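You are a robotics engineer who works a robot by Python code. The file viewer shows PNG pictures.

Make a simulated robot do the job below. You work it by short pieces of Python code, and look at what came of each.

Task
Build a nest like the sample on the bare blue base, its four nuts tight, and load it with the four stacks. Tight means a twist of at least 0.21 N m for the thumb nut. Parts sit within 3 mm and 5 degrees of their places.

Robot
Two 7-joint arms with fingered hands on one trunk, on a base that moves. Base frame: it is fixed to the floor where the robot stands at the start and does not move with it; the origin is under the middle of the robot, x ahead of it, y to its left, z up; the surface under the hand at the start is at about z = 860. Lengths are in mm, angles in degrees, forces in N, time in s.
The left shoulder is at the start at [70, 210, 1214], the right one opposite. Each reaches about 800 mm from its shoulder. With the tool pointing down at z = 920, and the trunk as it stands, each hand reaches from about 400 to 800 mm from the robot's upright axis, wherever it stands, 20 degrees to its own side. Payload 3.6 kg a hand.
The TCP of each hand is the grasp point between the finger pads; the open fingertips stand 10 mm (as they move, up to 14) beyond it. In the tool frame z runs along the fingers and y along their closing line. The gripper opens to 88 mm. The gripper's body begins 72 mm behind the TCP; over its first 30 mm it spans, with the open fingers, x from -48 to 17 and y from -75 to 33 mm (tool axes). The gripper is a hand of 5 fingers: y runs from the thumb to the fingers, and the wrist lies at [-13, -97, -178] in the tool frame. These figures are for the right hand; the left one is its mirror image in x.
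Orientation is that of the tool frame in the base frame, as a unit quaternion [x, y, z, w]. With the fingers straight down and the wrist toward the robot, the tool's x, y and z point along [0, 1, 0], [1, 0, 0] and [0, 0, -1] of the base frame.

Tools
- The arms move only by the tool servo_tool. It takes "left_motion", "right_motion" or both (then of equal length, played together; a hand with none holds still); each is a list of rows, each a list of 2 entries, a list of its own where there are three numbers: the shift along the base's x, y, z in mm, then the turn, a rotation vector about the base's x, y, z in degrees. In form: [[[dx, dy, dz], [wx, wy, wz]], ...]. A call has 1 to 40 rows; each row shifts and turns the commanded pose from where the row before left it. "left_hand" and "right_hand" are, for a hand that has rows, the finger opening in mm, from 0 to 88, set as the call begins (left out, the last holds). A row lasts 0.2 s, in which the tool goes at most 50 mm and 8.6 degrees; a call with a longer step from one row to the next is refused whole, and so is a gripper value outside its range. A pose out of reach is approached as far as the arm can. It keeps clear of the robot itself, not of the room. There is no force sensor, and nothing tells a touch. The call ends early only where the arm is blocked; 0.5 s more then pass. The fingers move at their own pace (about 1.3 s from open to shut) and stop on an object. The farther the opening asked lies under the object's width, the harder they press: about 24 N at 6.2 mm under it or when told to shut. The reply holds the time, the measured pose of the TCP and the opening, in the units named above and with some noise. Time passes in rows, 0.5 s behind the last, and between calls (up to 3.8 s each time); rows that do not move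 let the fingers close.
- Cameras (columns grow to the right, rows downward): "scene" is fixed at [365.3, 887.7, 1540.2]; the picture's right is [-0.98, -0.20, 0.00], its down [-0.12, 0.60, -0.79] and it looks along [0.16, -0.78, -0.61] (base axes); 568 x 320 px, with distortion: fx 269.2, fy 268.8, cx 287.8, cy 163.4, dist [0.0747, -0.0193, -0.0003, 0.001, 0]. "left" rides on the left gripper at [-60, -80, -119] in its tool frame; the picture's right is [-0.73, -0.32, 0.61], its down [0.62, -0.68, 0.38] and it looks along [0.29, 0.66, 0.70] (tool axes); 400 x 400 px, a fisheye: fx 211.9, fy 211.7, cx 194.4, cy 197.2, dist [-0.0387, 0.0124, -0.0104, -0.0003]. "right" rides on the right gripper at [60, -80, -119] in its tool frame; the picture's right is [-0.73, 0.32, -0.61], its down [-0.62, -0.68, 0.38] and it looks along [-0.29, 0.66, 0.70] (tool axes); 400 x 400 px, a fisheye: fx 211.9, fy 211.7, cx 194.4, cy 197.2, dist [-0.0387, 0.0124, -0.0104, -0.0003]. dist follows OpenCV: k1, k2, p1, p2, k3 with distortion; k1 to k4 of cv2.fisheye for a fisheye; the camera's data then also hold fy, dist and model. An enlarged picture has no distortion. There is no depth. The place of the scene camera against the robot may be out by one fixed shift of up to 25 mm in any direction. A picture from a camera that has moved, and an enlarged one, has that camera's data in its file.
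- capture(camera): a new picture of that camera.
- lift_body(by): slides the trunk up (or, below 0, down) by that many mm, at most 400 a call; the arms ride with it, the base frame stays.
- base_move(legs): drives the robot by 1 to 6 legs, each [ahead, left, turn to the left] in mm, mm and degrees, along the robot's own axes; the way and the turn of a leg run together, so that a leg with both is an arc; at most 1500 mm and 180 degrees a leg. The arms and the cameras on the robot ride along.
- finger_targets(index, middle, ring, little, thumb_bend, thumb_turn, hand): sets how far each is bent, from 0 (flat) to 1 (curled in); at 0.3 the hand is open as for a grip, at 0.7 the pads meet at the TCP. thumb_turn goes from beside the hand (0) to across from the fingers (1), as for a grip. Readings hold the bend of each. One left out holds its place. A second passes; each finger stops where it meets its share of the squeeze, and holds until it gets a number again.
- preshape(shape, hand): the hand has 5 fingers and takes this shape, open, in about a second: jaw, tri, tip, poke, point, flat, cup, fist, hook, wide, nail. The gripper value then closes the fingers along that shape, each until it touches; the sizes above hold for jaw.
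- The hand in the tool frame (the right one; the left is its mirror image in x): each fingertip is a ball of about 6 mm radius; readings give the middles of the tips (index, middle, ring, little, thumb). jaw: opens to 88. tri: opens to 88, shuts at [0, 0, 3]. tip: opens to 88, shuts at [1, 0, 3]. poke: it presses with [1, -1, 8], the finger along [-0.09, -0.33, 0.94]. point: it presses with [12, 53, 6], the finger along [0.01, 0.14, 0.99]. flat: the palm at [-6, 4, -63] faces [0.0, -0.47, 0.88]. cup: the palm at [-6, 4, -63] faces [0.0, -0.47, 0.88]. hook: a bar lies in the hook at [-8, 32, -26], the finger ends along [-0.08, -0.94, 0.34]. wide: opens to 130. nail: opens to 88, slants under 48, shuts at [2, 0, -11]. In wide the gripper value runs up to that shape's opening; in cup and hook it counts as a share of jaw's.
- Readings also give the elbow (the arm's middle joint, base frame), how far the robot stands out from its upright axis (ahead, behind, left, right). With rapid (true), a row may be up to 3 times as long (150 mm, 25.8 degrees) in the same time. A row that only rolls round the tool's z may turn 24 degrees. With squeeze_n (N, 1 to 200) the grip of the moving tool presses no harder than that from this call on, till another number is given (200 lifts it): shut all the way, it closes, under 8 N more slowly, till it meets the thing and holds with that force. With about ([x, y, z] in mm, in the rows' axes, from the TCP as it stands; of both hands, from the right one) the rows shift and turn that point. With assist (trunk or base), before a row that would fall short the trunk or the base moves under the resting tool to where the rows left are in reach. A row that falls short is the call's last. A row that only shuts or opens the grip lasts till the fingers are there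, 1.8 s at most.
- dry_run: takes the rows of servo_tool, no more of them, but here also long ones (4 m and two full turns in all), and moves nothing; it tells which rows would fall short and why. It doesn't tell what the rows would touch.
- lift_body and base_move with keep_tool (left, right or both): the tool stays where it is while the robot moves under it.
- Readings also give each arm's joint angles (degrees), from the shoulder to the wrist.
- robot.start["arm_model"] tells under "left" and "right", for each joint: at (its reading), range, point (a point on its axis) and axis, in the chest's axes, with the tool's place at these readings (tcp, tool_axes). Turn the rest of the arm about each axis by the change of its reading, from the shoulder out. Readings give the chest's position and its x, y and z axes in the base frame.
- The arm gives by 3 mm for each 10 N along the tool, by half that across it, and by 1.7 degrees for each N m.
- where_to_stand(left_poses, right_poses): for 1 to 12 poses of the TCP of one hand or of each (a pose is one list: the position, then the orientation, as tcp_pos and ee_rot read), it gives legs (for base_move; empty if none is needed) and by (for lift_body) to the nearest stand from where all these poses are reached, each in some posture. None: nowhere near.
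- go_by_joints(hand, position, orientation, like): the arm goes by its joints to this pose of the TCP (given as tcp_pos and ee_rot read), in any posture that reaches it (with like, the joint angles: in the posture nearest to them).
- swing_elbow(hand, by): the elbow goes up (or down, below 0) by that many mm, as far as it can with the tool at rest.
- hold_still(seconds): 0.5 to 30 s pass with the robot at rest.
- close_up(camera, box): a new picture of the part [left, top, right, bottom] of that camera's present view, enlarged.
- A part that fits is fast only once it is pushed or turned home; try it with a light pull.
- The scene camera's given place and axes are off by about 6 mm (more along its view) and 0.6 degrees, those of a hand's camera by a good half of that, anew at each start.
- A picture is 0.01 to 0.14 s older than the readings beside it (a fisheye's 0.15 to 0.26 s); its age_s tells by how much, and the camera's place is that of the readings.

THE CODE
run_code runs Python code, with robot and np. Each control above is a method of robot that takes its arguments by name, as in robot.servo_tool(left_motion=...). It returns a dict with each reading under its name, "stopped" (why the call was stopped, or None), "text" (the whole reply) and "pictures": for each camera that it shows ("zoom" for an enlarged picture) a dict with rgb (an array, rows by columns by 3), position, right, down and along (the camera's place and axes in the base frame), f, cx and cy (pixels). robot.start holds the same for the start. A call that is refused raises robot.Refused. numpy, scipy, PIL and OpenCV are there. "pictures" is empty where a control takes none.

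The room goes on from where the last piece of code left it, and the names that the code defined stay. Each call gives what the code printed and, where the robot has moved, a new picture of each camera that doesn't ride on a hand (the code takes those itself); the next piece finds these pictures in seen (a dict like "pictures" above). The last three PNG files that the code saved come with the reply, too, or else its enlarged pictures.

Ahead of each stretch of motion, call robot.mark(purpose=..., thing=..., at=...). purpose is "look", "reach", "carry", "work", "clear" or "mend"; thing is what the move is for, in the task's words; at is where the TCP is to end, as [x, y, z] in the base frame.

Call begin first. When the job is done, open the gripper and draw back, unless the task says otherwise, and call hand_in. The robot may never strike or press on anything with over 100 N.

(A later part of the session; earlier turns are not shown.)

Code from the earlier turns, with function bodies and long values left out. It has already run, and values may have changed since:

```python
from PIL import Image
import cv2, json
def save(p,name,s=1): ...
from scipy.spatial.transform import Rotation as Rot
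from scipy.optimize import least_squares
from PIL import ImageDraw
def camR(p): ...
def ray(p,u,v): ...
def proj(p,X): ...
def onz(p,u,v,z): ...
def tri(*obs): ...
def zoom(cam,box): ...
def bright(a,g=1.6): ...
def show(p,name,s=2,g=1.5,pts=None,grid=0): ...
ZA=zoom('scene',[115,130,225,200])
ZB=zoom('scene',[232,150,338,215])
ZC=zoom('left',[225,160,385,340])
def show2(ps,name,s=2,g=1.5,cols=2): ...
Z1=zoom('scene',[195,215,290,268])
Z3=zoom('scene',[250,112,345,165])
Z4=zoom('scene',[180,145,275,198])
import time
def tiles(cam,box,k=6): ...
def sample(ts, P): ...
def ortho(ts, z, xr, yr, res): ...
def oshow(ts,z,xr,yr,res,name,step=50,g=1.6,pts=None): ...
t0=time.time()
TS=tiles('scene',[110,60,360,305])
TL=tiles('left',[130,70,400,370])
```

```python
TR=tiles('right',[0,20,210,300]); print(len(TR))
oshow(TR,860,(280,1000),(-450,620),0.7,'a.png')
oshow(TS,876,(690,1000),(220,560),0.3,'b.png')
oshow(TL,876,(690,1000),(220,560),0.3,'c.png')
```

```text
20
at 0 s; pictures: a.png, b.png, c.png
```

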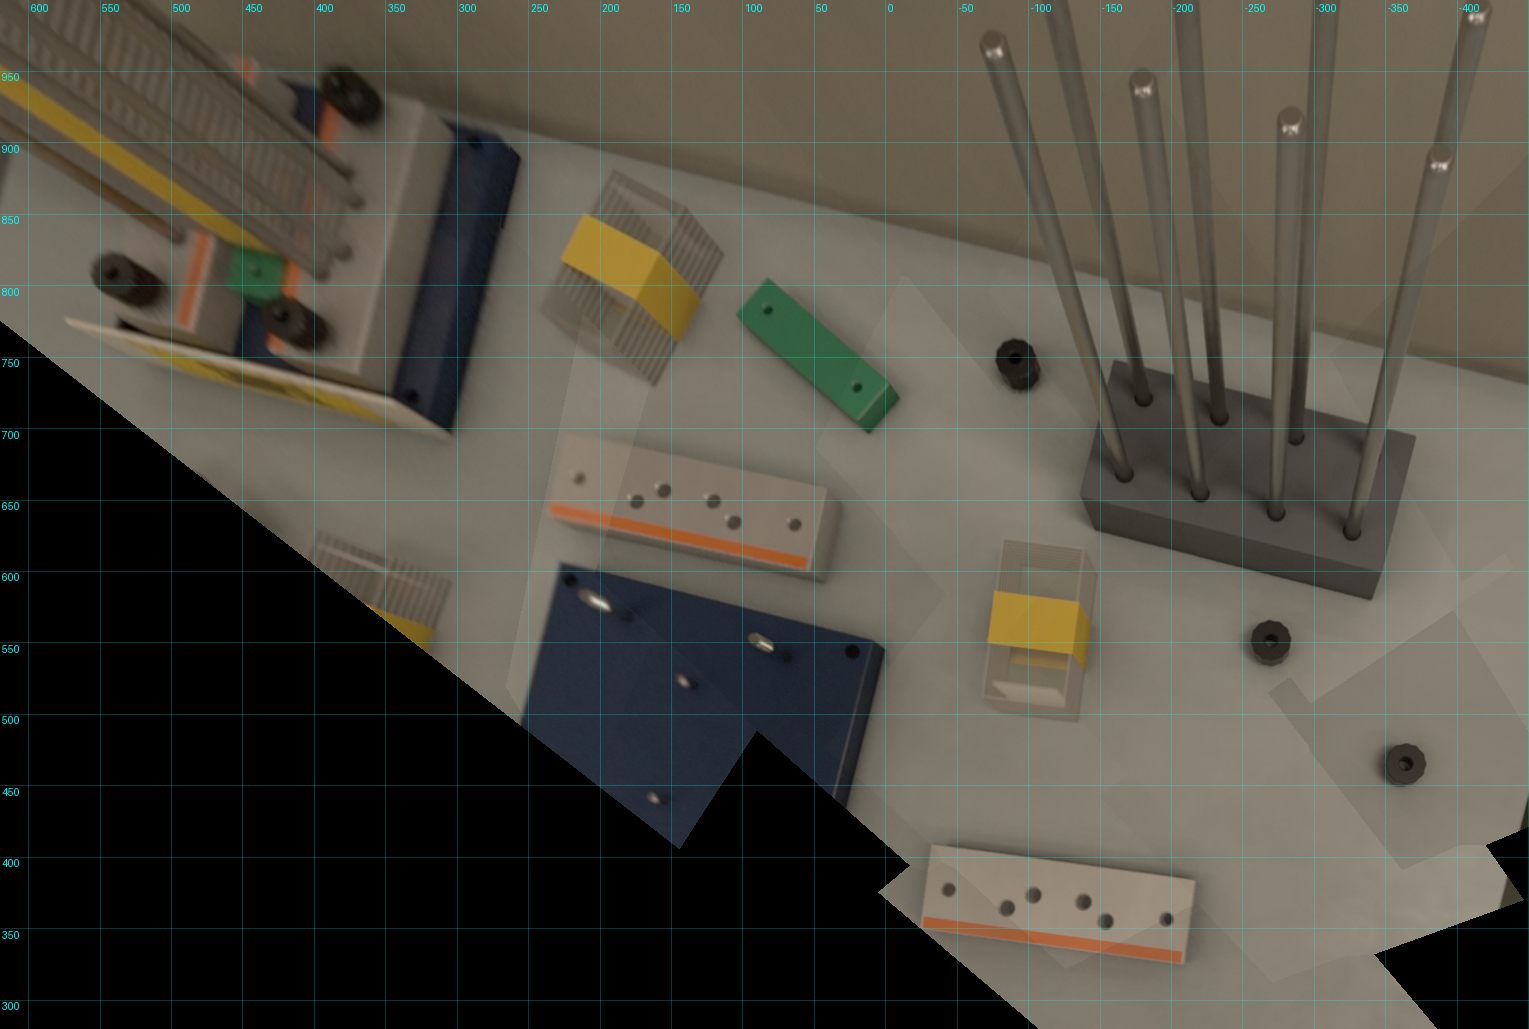

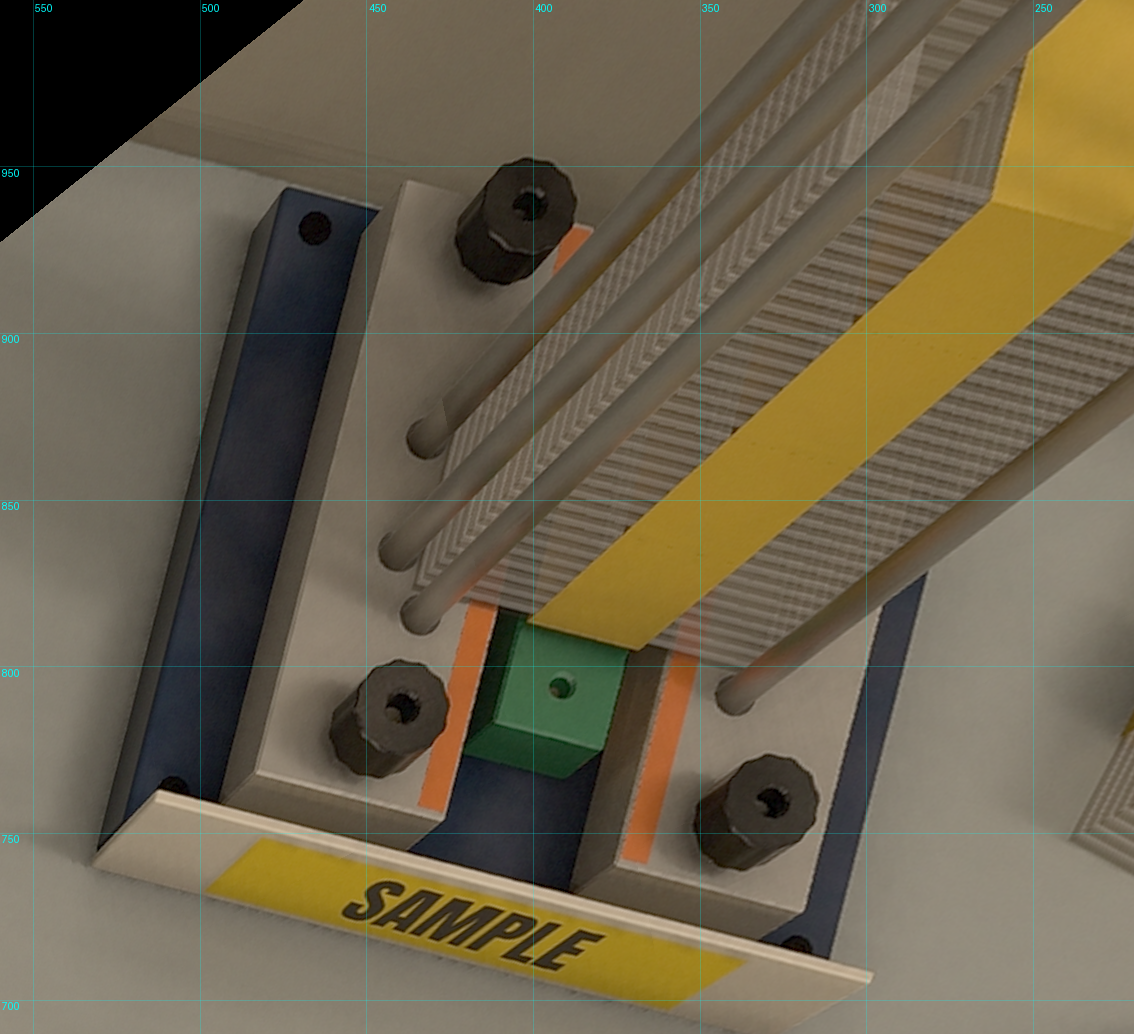

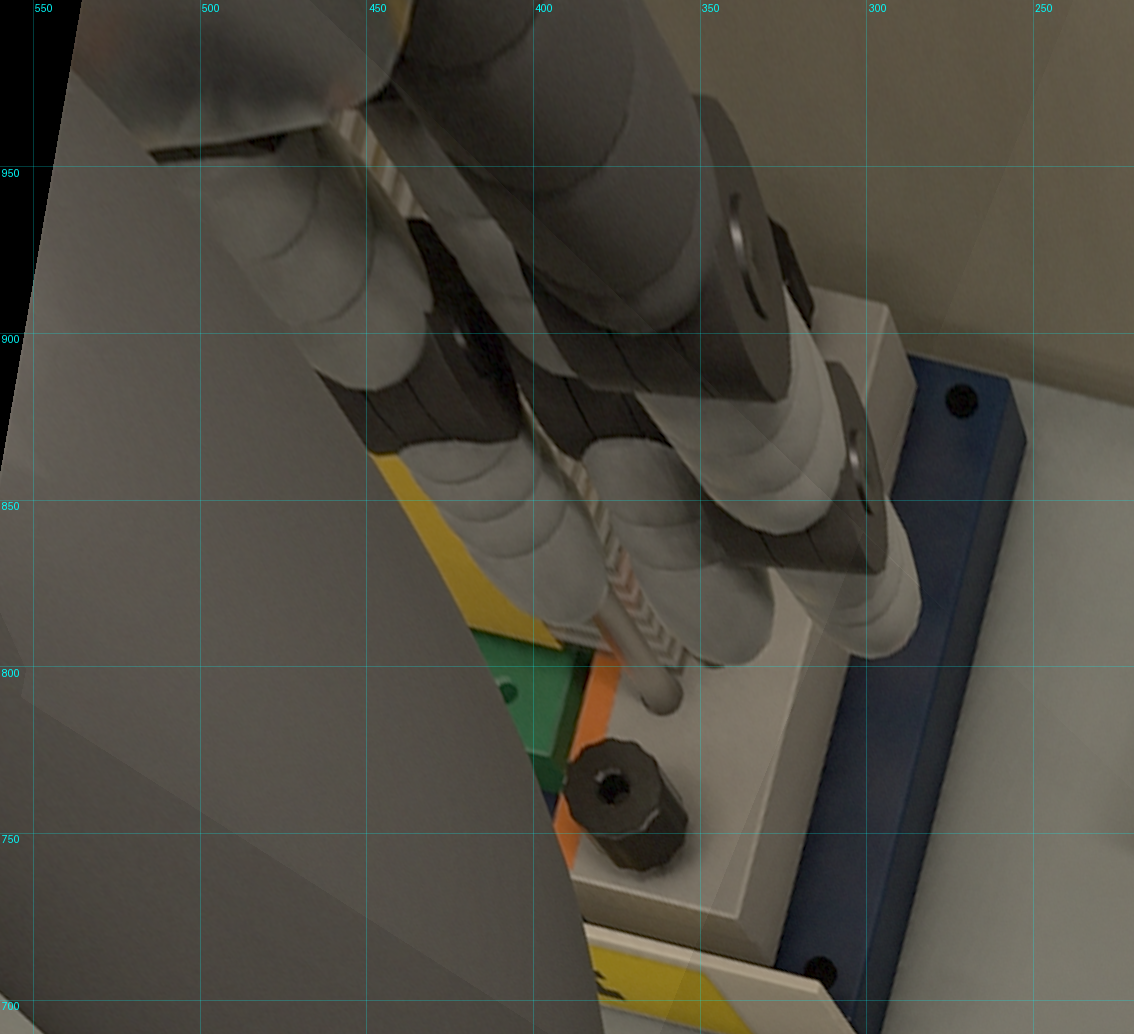

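```python
from scipy import ndimage as ndi
def patch(ts,c,z,h=12,res=0.12):
    return ortho(ts,z,(c[0]-h,c[0]+h),(c[1]-h,c[1]+h),res)
def circfit(ts,c,z,rr,sign=1,search=3,res=0.12,h=None):
    # sign=1: dark inside. returns point on plane z, radius, score, patch
    h=h or rr[1]+search+2
    a=patch(ts,c,z,h,res); g=ndi.gaussian_filter(np.log(a.mean(2)+8),0.25/res)
    gy,gx=np.gradient(g); ang=np.linspace(0,2*np.pi,72,endpoint=False);ca,sa=np.cos(ang),np.sin(ang)
    def sc(x,y,r):
        px=x[...,None]+r*ca;py=y[...,None]+r*sa
        v=ndi.map_coordinates(gx,[py,px],order=1)*ca+ndi.map_coordinates(gy,[py,px],order=1)*sa
        v=v*sign if sign else np.abs(v)
        return (np.sign(v)*np.sqrt(np.abs(v))).mean(-1)
    n=h/res;best=(-9,)
    X,Y=np.meshgrid(n+np.arange(-search,search+.01,.25)/res,n+np.arange(-search,search+.01,.25)/res)
    for r in np.arange(rr[0],rr[1]+.01,.2):
        s=sc(X,Y,r/res);i=np.unravel_index(s.argmax(),s.shape)
        if s[i]>best[0]:best=(s[i],X[i],Y[i],r)
    _,x0,y0,r0=best
    X,Y=np.meshgrid(x0+np.arange(-.3,.31,.05)/res,y0+np.arange(-.3,.31,.05)/res)
    for r in np.arange(max(rr[0],r0-.2),min(rr[1],r0+.2)+.01,.05):
        s=sc(X,Y,r/res);i=np.unravel_index(s.argmax(),s.shape)
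        if s[i]>best[0]:best=(s[i],X[i],Y[i],r)
    s,x,y,r=best
    P=np.array([c[0]+h-y*res,c[1]+h-x*res,z])
    im=Image.fromarray(bright(a,1.8));d=ImageDraw.Draw(im);R=r/res
    for t in ang[::3]: d.point((x+R*np.cos(t),y+R*np.sin(t)),fill=(255,0,0))
    d.line([x-2,y,x+2,y],fill=(0,255,0));d.line([x,y-2,x,y+2],fill=(0,255,0))
    return P,r,s,im
def sheet(ims,name,labels=None,cols=9,size=160):
    rows=(len(ims)+cols-1)//cols;M=Image.new('RGB',(size*min(cols,len(ims)),size*rows));d=ImageDraw.Draw(M)
    for k,i in enumerate(ims):
        M.paste(i.resize((size,size),Image.BICUBIC),((k%cols)*size,(k//cols)*size))
        if labels: d.text(((k%cols)*size+2,(k//cols)*size+2),labels[k],fill=(255,255,0))
    M.save(name)
def px(u,v,top=850): return (top-v*0.7,620-u*0.7)
picks={'S':dict(A1=(611,262),A2=(667,285),A3=(693,273),A4=(741,285),A5=(760,305),A6=(820,307),B1=(965,661),B2=(1022,679),B3=(1047,666),B4=(1095,673),B5=(1117,691),B6=(1175,689),G1=(784,98),G2=(870,173),K1=(599,361),K2=(871,430),K3=(537,607),K4=(808,676),T1=(705,382),T2=(864,423),T3=(649,598),T4=(809,639),D1=(736,459),D2=(707,573),N1=(117,545),N2=(1026,145),N3=(1270,419),N4=(1399,538)),
'L':dict(A1=(596,268),A2=(653,291),A3=(680,279),A4=(730,290),A5=(751,311),A6=(812,313),B1=(968,678),G1=(779,98),G2=(869,175),K1=(585,370),K2=(868,439),K3=(522,623),K4=(805,694),T1=(636,388),T2=(807,431),T3=(578,619),T4=(750,662),D1=(709,470),D2=(680,589),N1=(94,560),N2=(1030,145),N3=(1288,426)),
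'R':dict(A1=(579,478),A2=(637,501),A3=(664,491),A4=(713,501),A5=(734,522),A6=(795,524),B1=(949,890),B2=(1007,908),B3=(1033,895),B4=(1083,902),B5=(1106,921),B6=(1166,919),G1=(768,310),G2=(857,387),K1=(570,580),K2=(852,651),N2=(1015,358),N3=(1271,640),N4=(1405,763))}
VT={'S':TS,'L':TL,'R':TR}
RR={'A':(3.8,6.5),'B':(3.8,6.5),'G':(2.8,4.3),'K':(4,5.6),'T':(2.5,4.5),'D':(1.8,3.3),'N':(3.5,5.6)}
F0={};ims=[];lab=[]
for v in picks:
    for k,(u,w) in picks[v].items():
        P,r,s,im=circfit(VT[v],px(u,w,1000 if v=='R' else 850),860,RR[k[0]],sign=-1 if k[0] in 'TD' else 1,search=1.5)
        F0[v,k]=P;ims.append(im);lab.append('%s %s r%.1f'%(v,k,r))
sheet(ims,'a.png',lab,cols=10,size=150)
```

```text
at 0 s; pictures: a.png
```

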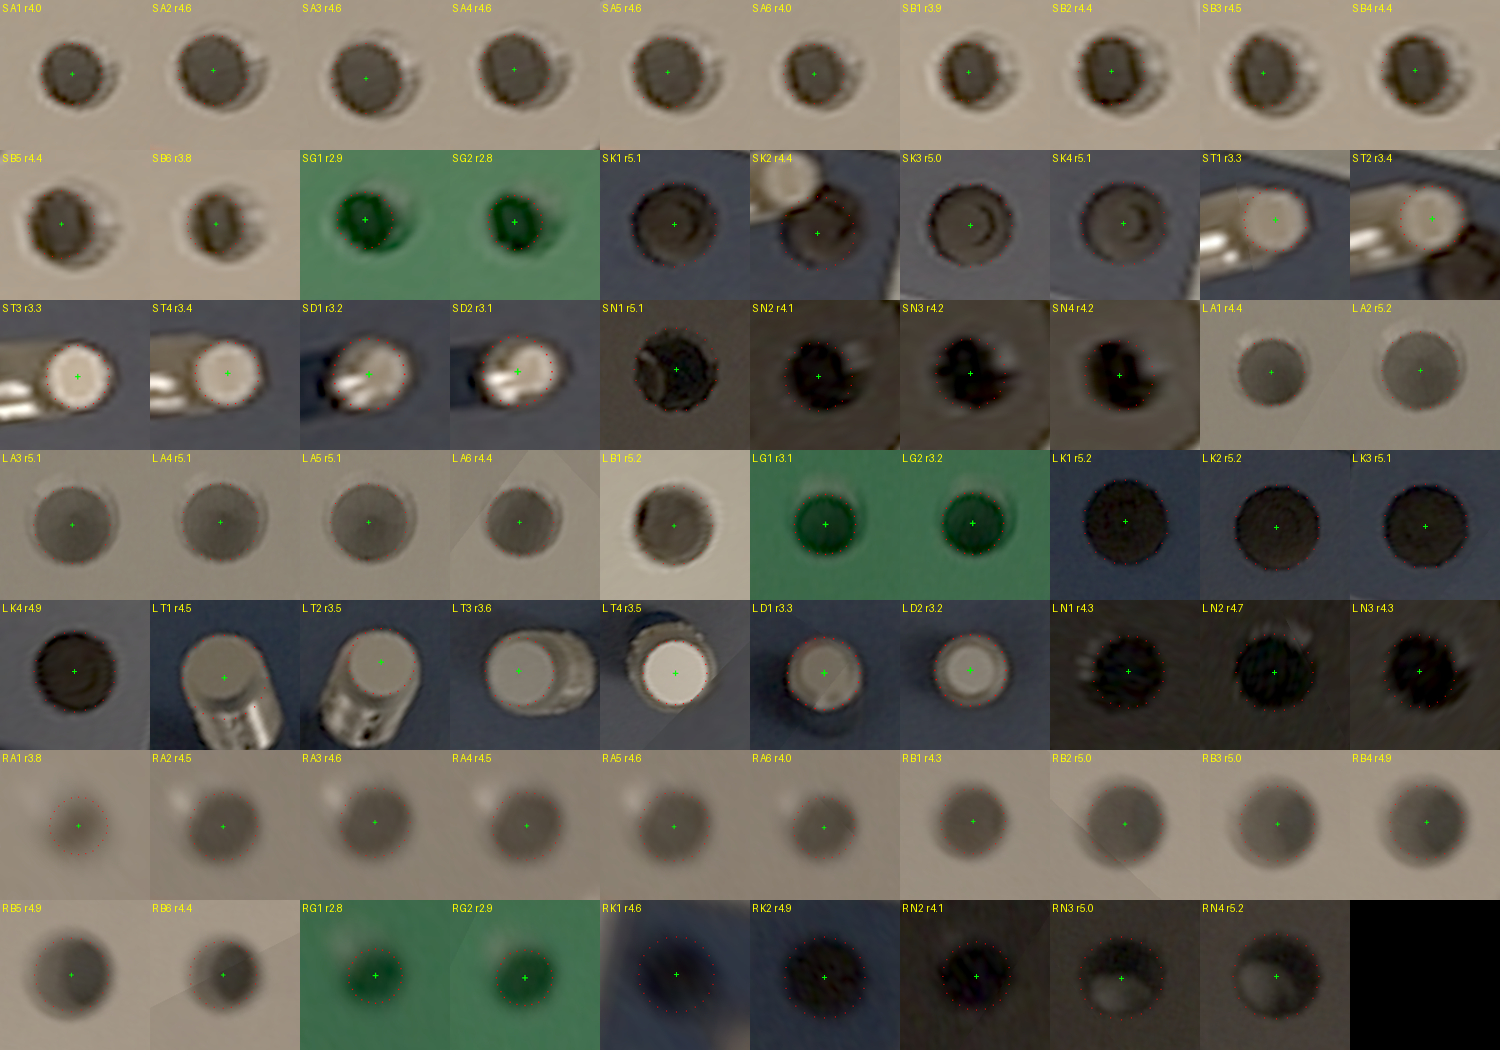

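```python
print(np.std([t['position'] for t in TL],0)*10, np.std([t['along'] for t in TL],0)*1000)
OBS=[]  # (camname, viewid, pos, R(rows), dir_cam, key, weight)
def addobs(cam,vid,ts,key,P,w=1.):
    t=ts[0];R=camR(t);u,_,vt=np.linalg.svd(R);R=u@vt
    d=R@(P-t['position']);OBS.append((cam,vid,np.array(t['position'],float),R,d/np.linalg.norm(d),key,w))
CN={'S':'scene','L':'left','R':'right'}
for (v,k),P in F0.items():
    w=1
    if (v,k) in [('S','K2'),('R','A1'),('R','K1'),('L','T1'),('S','D1'),('S','D2')] : w=.3
    if k[0]=='N': w=.5
    addobs(CN[v],v+'0',VT[v],k,P,w)
GROUP=lambda k:{'A':'bar','B':'bar','G':'green','K':'base','T':'stud','D':'dowel','N':'nut'}.get(k[0],k)
def bundle(verbose=True,viewsig=(0.3,0.05),extra=None):
    keys=sorted({o[5] for o in OBS});groups=sorted({GROUP(k) for k in keys});cams=['scene','left','right'];views=sorted({o[1] for o in OBS if o[0]!='scene'})
    x0=[0]*18+[0]*(6*len(views))
    for k in keys:
        oo=[o for o in OBS if o[5]==k]
        o=oo[0];d=o[3].T@o[4];zz=ZG.get(GROUP(k),880);P=o[2]+d*(zz-o[2][2])/d[2];x0+=list(P[:2])
    x0+=[ZG.get(g,880) for g in groups]
    n0=18+6*len(views)
    def unpack(x):
        C={c:x[6*i:6*i+6] for i,c in enumerate(cams)};V={v:x[18+6*i:24+6*i] for i,v in enumerate(views)}
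        Z=dict(zip(groups,x[n0+2*len(keys):]));P={k:np.array([x[n0+2*i],x[n0+2*i+1],Z[GROUP(k)]]) for i,k in enumerate(keys)}
        return C,V,Z,P
    def res(x,raw=False):
        C,V,Z,P=unpack(x);r=[];cache={}
        for cam,vid,pos,R,d,k,w in OBS:
            if vid not in cache:
                c=C[cam]+(V[vid] if vid in V else 0); cache[vid]=(c[:3],Rot.from_rotvec(np.radians(c[3:])).as_matrix())
            t,Q=cache[vid]
            q=Q.T@(R@(P[k]-pos)-t);n=np.linalg.norm(q); e=(q/n-d)*n
            r.append(e if raw else e*w/(0.12+n*0.0003))
        if raw: return r
        r=list(np.concatenate(r))
        for c in cams:
            r+=list(C[c][:3]/(14 if c=='scene' else 2.2))+list(C[c][3:]/(0.4 if c=='scene' else 0.25))
        for v in views: r+=list(V[v][:3]/viewsig[0])+list(V[v][3:]/viewsig[1])
        for g in groups: r.append((Z[g]-ZG.get(g,880))/100)
        if extra: r+=extra(P,Z)
        return np.array(r)
    s=least_squares(res,np.array(x0,float),loss='soft_l1');C,V,Z,P=unpack(s.x)
    if verbose:
        cov=np.linalg.inv(s.jac.T@s.jac);sd=np.sqrt(np.diag(cov))
        for i,c in enumerate(cams): print(c,np.round(C[c],2).tolist(),'sd',np.round(sd[6*i:6*i+6],2).tolist())
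        print({g:round(z,1) for g,z in Z.items()},'sdz',sd[-1].round(2))
        e=np.linalg.norm(res(s.x,True),axis=1);print('rms',np.sqrt((e**2).mean()).round(2),[(OBS[i][1],OBS[i][5],round(e[i],2)) for i in np.argsort(-e)[:6]])
    return C,V,Z,P
ZG={'bar':876,'green':875,'base':874,'stud':905,'dowel':885,'nut':876}
CAL,VC,ZZ,PT=bundle()
for k in PT: print(k,PT[k])
D=lambda a,b:np.linalg.norm(PT[a]-PT[b]).round(2)
print(D('A1','A6'),D('B1','B6'),D('T1','T3'),D('T2','T4'),D('T1','T2'),D('T3','T4'),D('G1','G2'),D('D1','D2'),D('K1','K2'),D('K1','K3'),D('A2','A5'),D('A3','A4'))
```

```text
[0. 0. 0.] [0. 0. 0.]
scene [4.64, -1.72, -14.96, 0.24, 0.27, -0.25] sd [3.78, 4.08, 7.75, 0.1, 0.16, 0.12]
left [0.01, -0.23, -0.78, 0.06, -0.08, 0.25] sd [1.89, 1.93, 1.96, 0.14, 0.15, 0.15]
right [-0.49, -0.16, 0.84, 0.01, -0.12, -0.06] sd [2.1, 1.94, 1.83, 0.16, 0.17, 0.16]
{'bar': np.float64(874.8), 'base': np.float64(874.3), 'dowel': np.float64(884.9), 'green': np.float64(871.1), 'nut': np.float64(872.4), 'stud': np.float64(906.3)} sdz 3.9
rms 0.21 [('L0', 'T1', np.float64(0.96)), ('S0', 'K2', np.float64(0.92)), ('S0', 'N4', np.float64(0.41)), ('S0', 'B6', np.float64(0.36)), ('R0', 'N2', np.float64(0.31)), ('L0', 'N3', np.float64(0.28))]
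A1 [654.7 200.7 874.8]
A2 [639.2 162.2 874.8]
A3 [646.5 143.7 874.8]
A4 [639.4 110.2 874.8]
A5 [625.   96.2 874.8]
A6 [623.5  54.8 874.8]
B1 [376.2 -50.  874.8]
B2 [363.8 -89.5 874.8]
B3 [ 372.6 -107.5  874.8]
B4 [ 368.1 -141.3  874.8]
B5 [ 354.9 -156.3  874.8]
B6 [ 356.3 -197.3  874.8]
D1 [514.9 124.  884.9]
D2 [436.8 143.6 884.9]
G1 [771.9  75.6 871.1]
G2 [719.1  14.7 871.1]
K1 [585.9 207.9 874.3]
K2 [537.7  16.3 874.3]
K3 [414.1 251.2 874.3]
K4 [366.   59.7 874.3]
N1 [458.5 544.  872.4]
N2 [738.  -94.2 872.4]
N3 [ 546.3 -267.9  872.4]
N4 [ 462.6 -360.1  872.4]
T1 [561.4 169.2 906.3]
T2 [534.7  61.8 906.3]
T3 [417.2 206.  906.3]
T4 [390.   98.3 906.3]
149.14 148.67 148.82 149.16 110.71 111.01 80.63 80.51 197.56 177.16 67.51 34.27
at 0 s; pictures: none, as the robot has not moved
```

```python
def fix(ts,cam,vid=None):
    out=[]
    c=CAL[cam]+(VC[vid] if vid in VC else 0);Q=Rot.from_rotvec(np.radians(c[3:])).as_matrix()
    for t in ts:
        R=camR(t);u,_,vt=np.linalg.svd(R);R=u@vt;R2=Q.T@R;n=dict(t)
        n['position']=np.array(t['position'])+R.T@c[:3];n['right'],n['down'],n['along']=R2;out.append(n)
    return out
CS,CL,CR=fix(TS,'scene'),fix(TL,'left','L0'),fix(TR,'right','R0')
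def vshow(ts,c,dirxy,ur,zr,res,name=None,step=10,g=1.6):
    # vertical plane through c along dirxy
    e=np.array([dirxy[0],dirxy[1],0.]);e/=np.linalg.norm(e)
    us=np.arange(ur[0],ur[1],res);zs=np.arange(zr[1],zr[0],-res)
    P=np.array([c[0],c[1],0.])+us[None,:,None]*e+zs[:,None,None]*np.array([0,0,1.])
    im=Image.fromarray(bright(sample(ts,P),g));d=ImageDraw.Draw(im,'RGBA')
    for z in np.arange(np.ceil(zr[0]/step)*step,zr[1],step):
        r=(zr[1]-z)/res;d.line([0,r,im.width,r],fill=(0,255,255,50));d.text((2,r),'%g'%z,fill=(0,255,255))
    for u in np.arange(np.ceil(ur[0]/step)*step,ur[1],step):
        r=(u-ur[0])/res;d.line([r,0,r,im.height],fill=(0,255,255,50));d.text((r+2,2),'%g'%u,fill=(0,255,255))
    if name: im.save(name)
    return im
def cat(ims,name,hor=True):
    W=sum(i.width for i in ims) if hor else max(i.width for i in ims);H=max(i.height for i in ims) if hor else sum(i.height for i in ims)
    M=Image.new('RGB',(W,H));o=0
    for i in ims:
        M.paste(i,(o,0) if hor else (0,o));o+=i.width if hor else i.height
    M.save(name);return M
def rshow(ts,c,ang,z,ar,br,res,name=None,step=10,g=1.6):
    # top view in a rotated frame: a (up in the picture) along ang, b (left)
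    ea=np.array([np.cos(np.radians(ang)),np.sin(np.radians(ang)),0]);eb=np.array([-ea[1],ea[0],0])
    A=np.arange(ar[1],ar[0],-res);B=np.arange(br[1],br[0],-res)
    P=np.array([c[0],c[1],z])+A[:,None,None]*ea+B[None,:,None]*eb
    im=Image.fromarray(bright(sample(ts,P),g));d=ImageDraw.Draw(im,'RGBA')
    if step:
      for a in np.arange(np.ceil(ar[0]/step)*step,ar[1],step):
        r=(ar[1]-a)/res;d.line([0,r,im.width,r],fill=(0,255,255,90 if a==0 else 40));d.text((2,r),'%g'%a,fill=(0,255,255))
      for b in np.arange(np.ceil(br[0]/step)*step,br[1],step):
        r=(br[1]-b)/res;d.line([r,0,r,im.height],fill=(0,255,255,90 if b==0 else 40));d.text((r+2,2),'%g'%b,fill=(0,255,255))
    if name: im.save(name)
    return im
angof=lambda v:np.degrees(np.arctan2(v[1],v[0]))
cA=(PT['A1']+PT['A6'])/2;aA=angof(PT['A1']-PT['A6'])-90
cG=(PT['G1']+PT['G2'])/2;aG=angof(PT['G1']-PT['G2'])-90
print(cA,aA,cG,aG)
cat([rshow(CL,cA,aA,ZZ['bar']+.7,(-45,40),(-105,105),0.18),rshow(CL,cG,aG,ZZ['green']+.7,(-35,30),(-105,105),0.18)],'a.png',False)
eb=lambda a:np.array([-np.sin(np.radians(a)),np.cos(np.radians(a)),0]);ea=lambda a:np.array([np.cos(np.radians(a)),np.sin(np.radians(a)),0])
ims=[vshow(CS,cA+89.5*eb(aA),-ea(aA),(-45,45),(845,890),.15),vshow(CS,cG+52*eb(aG),-ea(aG),(-45,45),(845,890),.15)]
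cat(ims,'b.png')
ims=[]
for k in ['N1','N2','N3','N4','T3','D2']:
    d=PT[k]-CS[0]['position'];ims.append(vshow(CS,PT[k],(d[1],-d[0]),(-20,20),(830,915),.16))
cat(ims,'c.png')
```

```text
[639.1 127.7 874.8] -12.05691719607124 [745.5  45.1 871.1] -40.863782350537605
at 0 s; pictures: a.png, b.png, c.png
```

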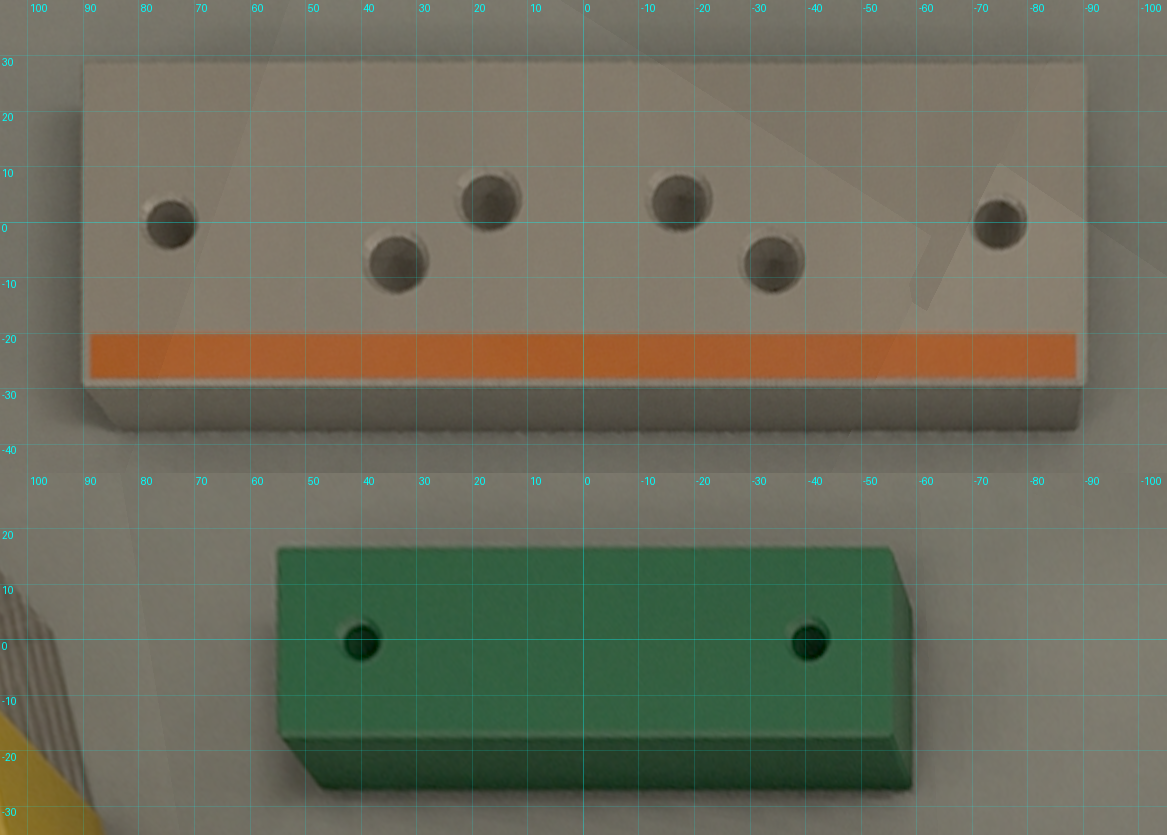

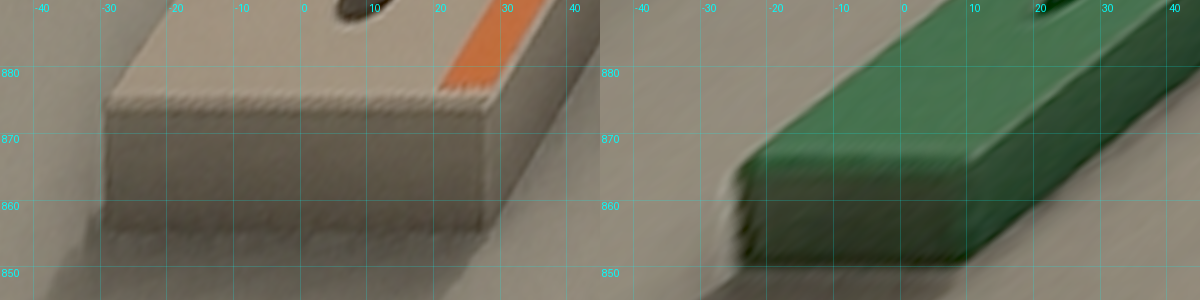

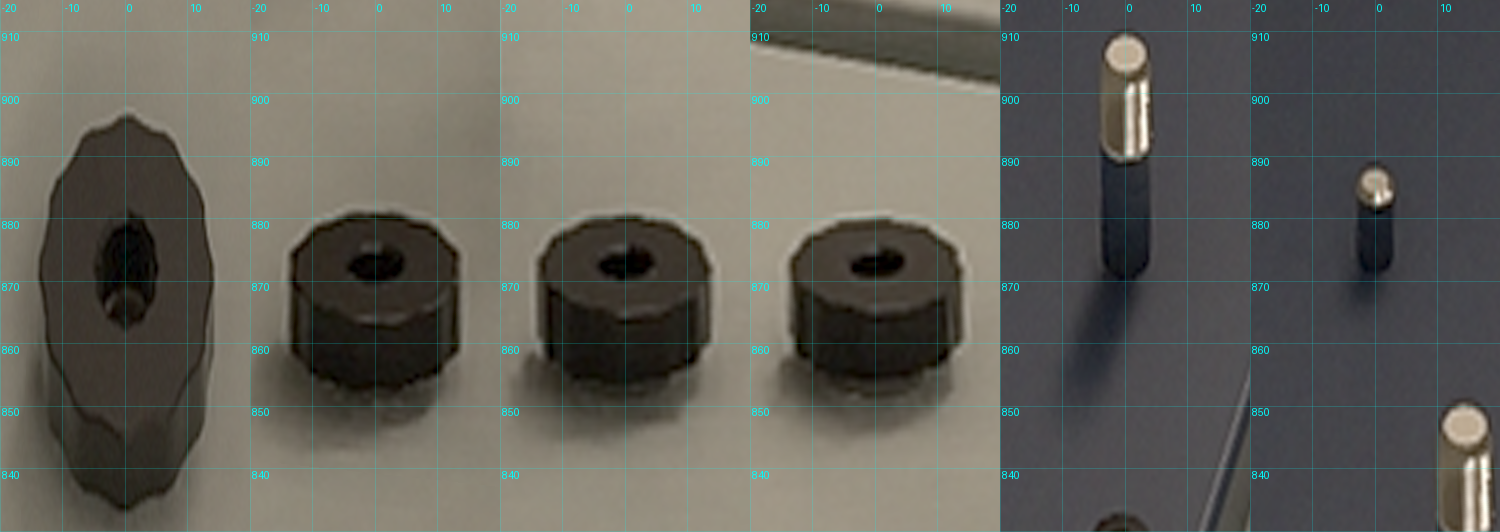

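```python
def viaortho(T,C,P):
    # ray through P in the uncorrected tiles -> corrected ray
    R=camR(T[0]);d=R@(np.array(P)-T[0]['position']);d=camR(C[0]).T@d;return C[0]['position'],d/np.linalg.norm(d)
def trir(*rs):
    A=np.zeros((3,3));b=np.zeros(3)
    for o,d in rs: M=np.eye(3)-np.outer(d,d);A+=M;b+=M@o
    X=np.linalg.solve(A,b);return X,np.array([np.linalg.norm(np.cross(X-o,d)) for o,d in rs])
hS=[(1200,265),(1272,283),(1343,301),(1416,320),(1218,191)];hL=[(1180,259),(1257,278),(1335,297),(1413,317),(1199,182)];hR=[(1124,473),(1200,492),(1276,512),(1352,531),(1143,398)]
for s,l,r in zip(hS,hL,hR):
    print(*trir(viaortho(TS,CS,[*px(*s),860]),viaortho(TL,CL,[*px(*l),860]),viaortho(TR,CR,[*px(*r,1000),860])))
aT=angof(PT['K1']+PT['K2']-PT['K3']-PT['K4']);print(aT,angof(PT['T1']+PT['T2']-PT['T3']-PT['T4']),angof(PT['D1']-PT['D2']))
cat([rshow(CR,(665,-240),aT,1090,(-70,70),(-130,130),0.25,step=10),rshow(CR,(665,-240),aT,895,(-70,70),(-130,130),0.25,step=10)],'a.png',False)
cat([rshow(CS,(665,-240),aT,1090,(-70,70),(-130,130),0.25,step=10),rshow(CS,(665,-240),aT,895,(-70,70),(-130,130),0.25,step=10)],'b.png',False)
oshow(CS,891,(450,860),(-180,560),0.5,'c.png',step=20)
```

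```text
[ 642.6 -173.5  900.5] [0.7 0.4 0.5]
[ 630.5 -222.2  900.4] [0.6 0.1 0.5]
[ 618.3 -271.2  900.1] [0.4 0.3 0.1]
[ 605.5 -320.   900.6] [0.4 0.1 0.5]
[ 691.7 -185.7  900. ] [0.5 0.6 0.3]
-14.17292615246512 -14.24551706993909 -14.126329077749507
at 0 s; pictures: a.png, b.png, c.png
```

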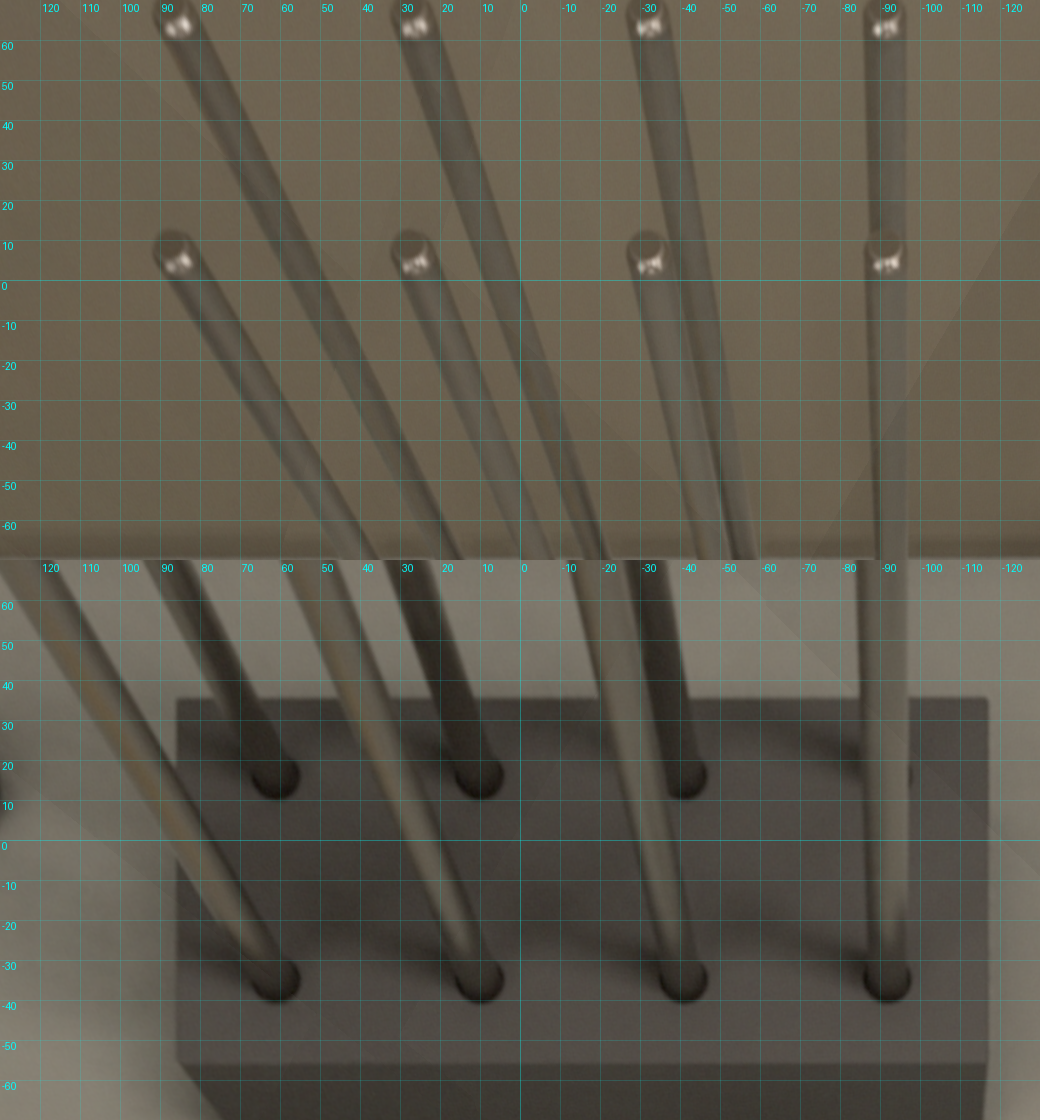

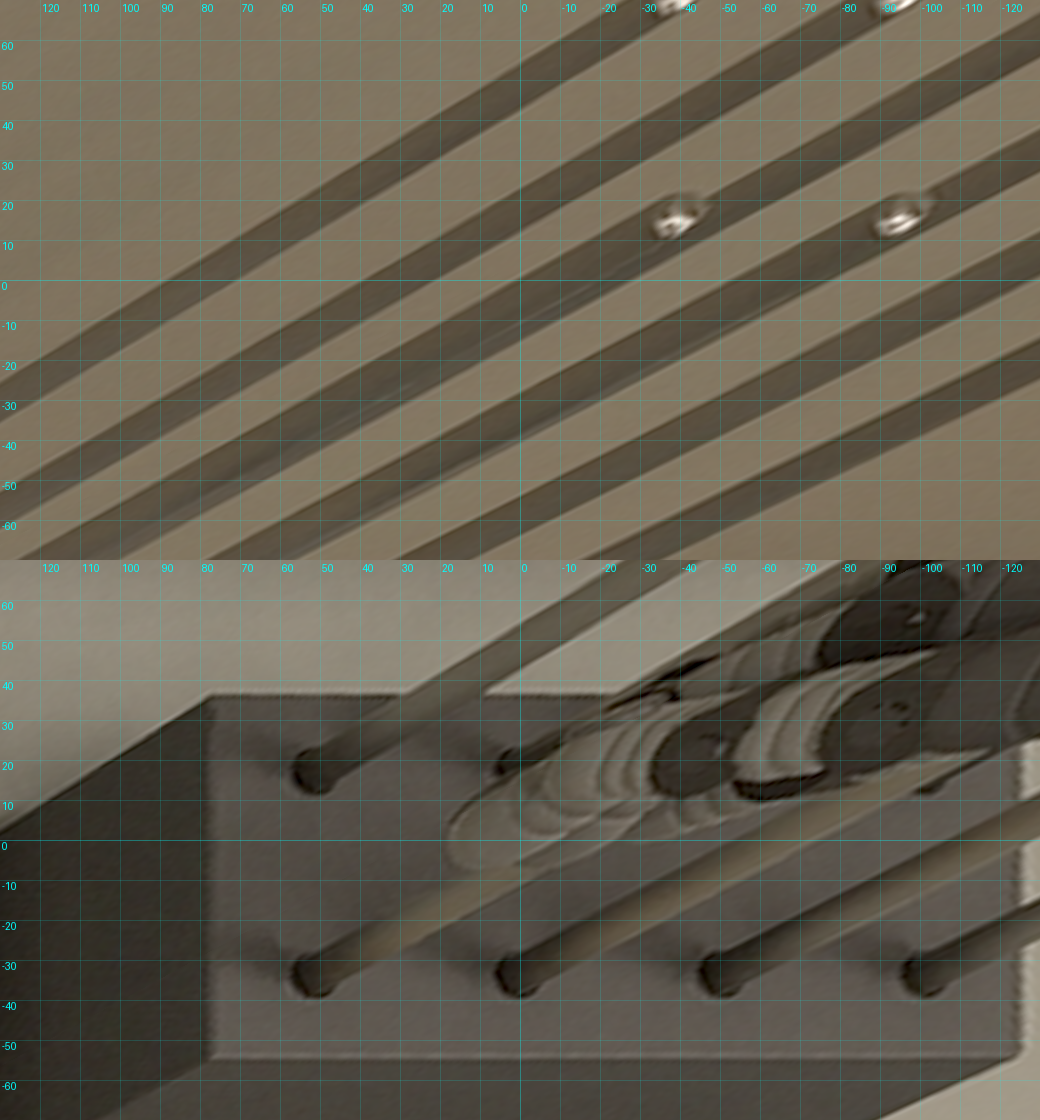

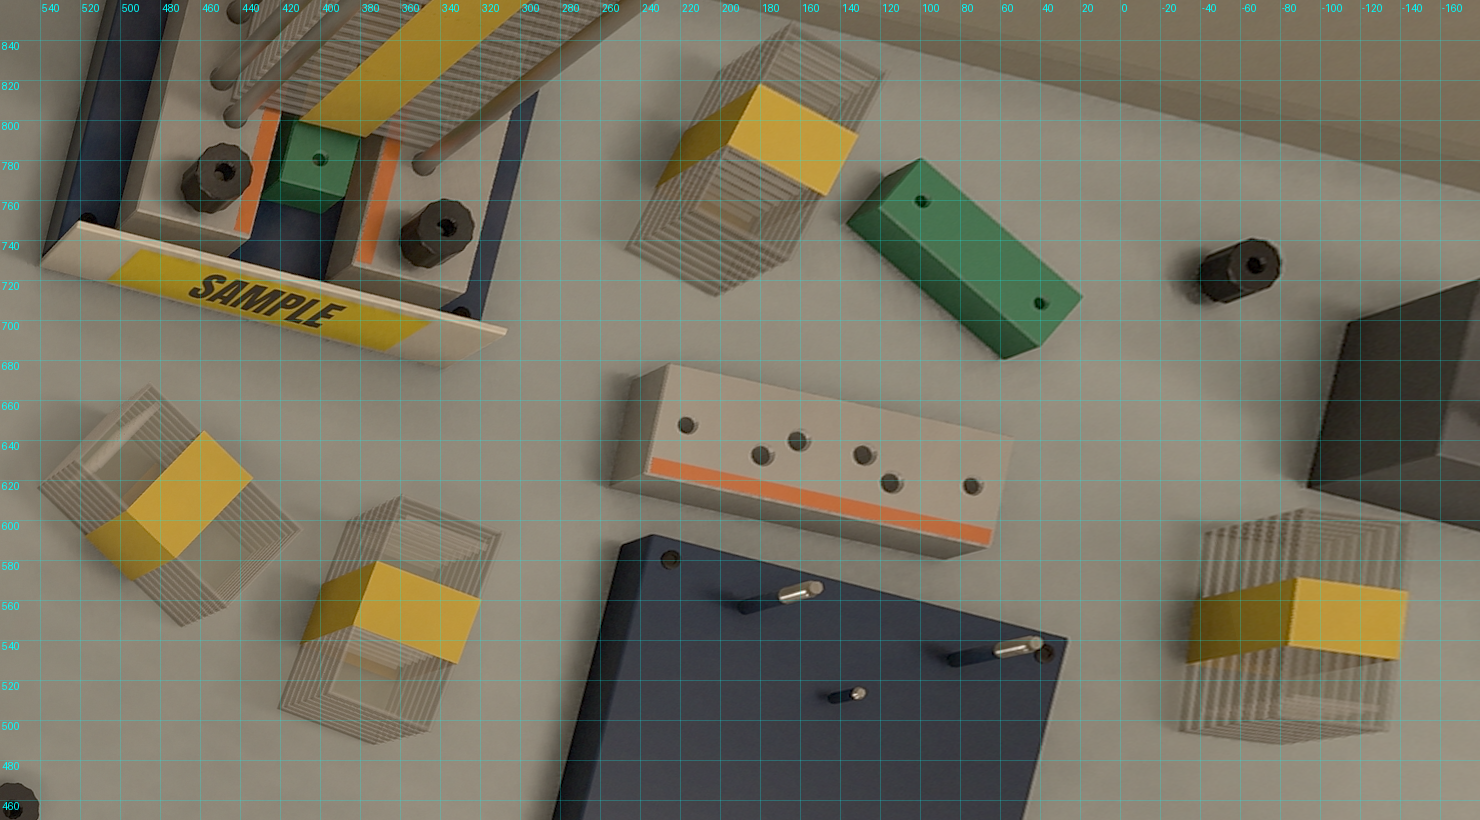

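```python
ZAc=fix([ZA],'scene')[0]
def hit_vert(p,u,v,xy):
    o,d=ray(p,u,v);t=np.dot(np.array(xy)-o[:2],d[:2])/np.dot(d[:2],d[:2]);P=o+t*d;return P
for (u,v),xy in [((347,295),(800.5,445)),((605,120),(777,351))]:
    print(hit_vert(ZAc,u/2-.25,v/2-.25,xy))
# stacks: band top corners in scene (z=891 ortho) and left (z=860 ortho)
for s,l in [((1296,577),(1036,379)),((1408,592),(1121,390)),((1400,659),(1114,442)),((1289,645),(1029,431)),((727,146),(595,46)),((826,196),(671,85)),((857,134),(694,38))]:
    o=CS[0]['position'];P=np.array([860-s[1]*.5,560-s[0]*.5,891]);d=(P-o)/np.linalg.norm(P-o)
    print(*trir((o,d),viaortho(TL,CL,[*px(*l),860])))
ims=[]
for c,a in [((553,-106),-7),((790,165),-26),((553,354),-20),((612,470),45)]:
    ims.append(rshow(CS,c,a,894,(-75,75),(-45,55),0.27))
cat(ims,'a.png')
ims=[]
for T,c,a in [(CL,(553,-106),-7),(CL,(790,165),-26),(CR,(553,-106),-7),(CR,(790,165),-26)]:
    ims.append(rshow(T,c,a,894,(-75,75),(-45,55),0.27))
cat(ims,'b.png')
Zs=zoom('scene',[135,165,200,225]);show(Zs,'c.png',2.6)
```

```text
[ 799.6  444.1 1144.7]
[ 776.3  350.5 1144.4]
[571.5 -88.2 890.8] [0.1 0.1]
[ 563.6 -142.2  892.1] [0.1 0.1]
[ 529.9 -137.2  892.8] [0.1 0.1]
[537.3 -82.8 892.1] [0.1 0.1]
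[787.2 196.8 891.8] [0.6 0.6]
[761.9 147.6 891.9] [0.4 0.4]
[792.4 132.6 892.1] [0.1 0.1]
at 0 s; pictures: a.png, b.png, c.png
```

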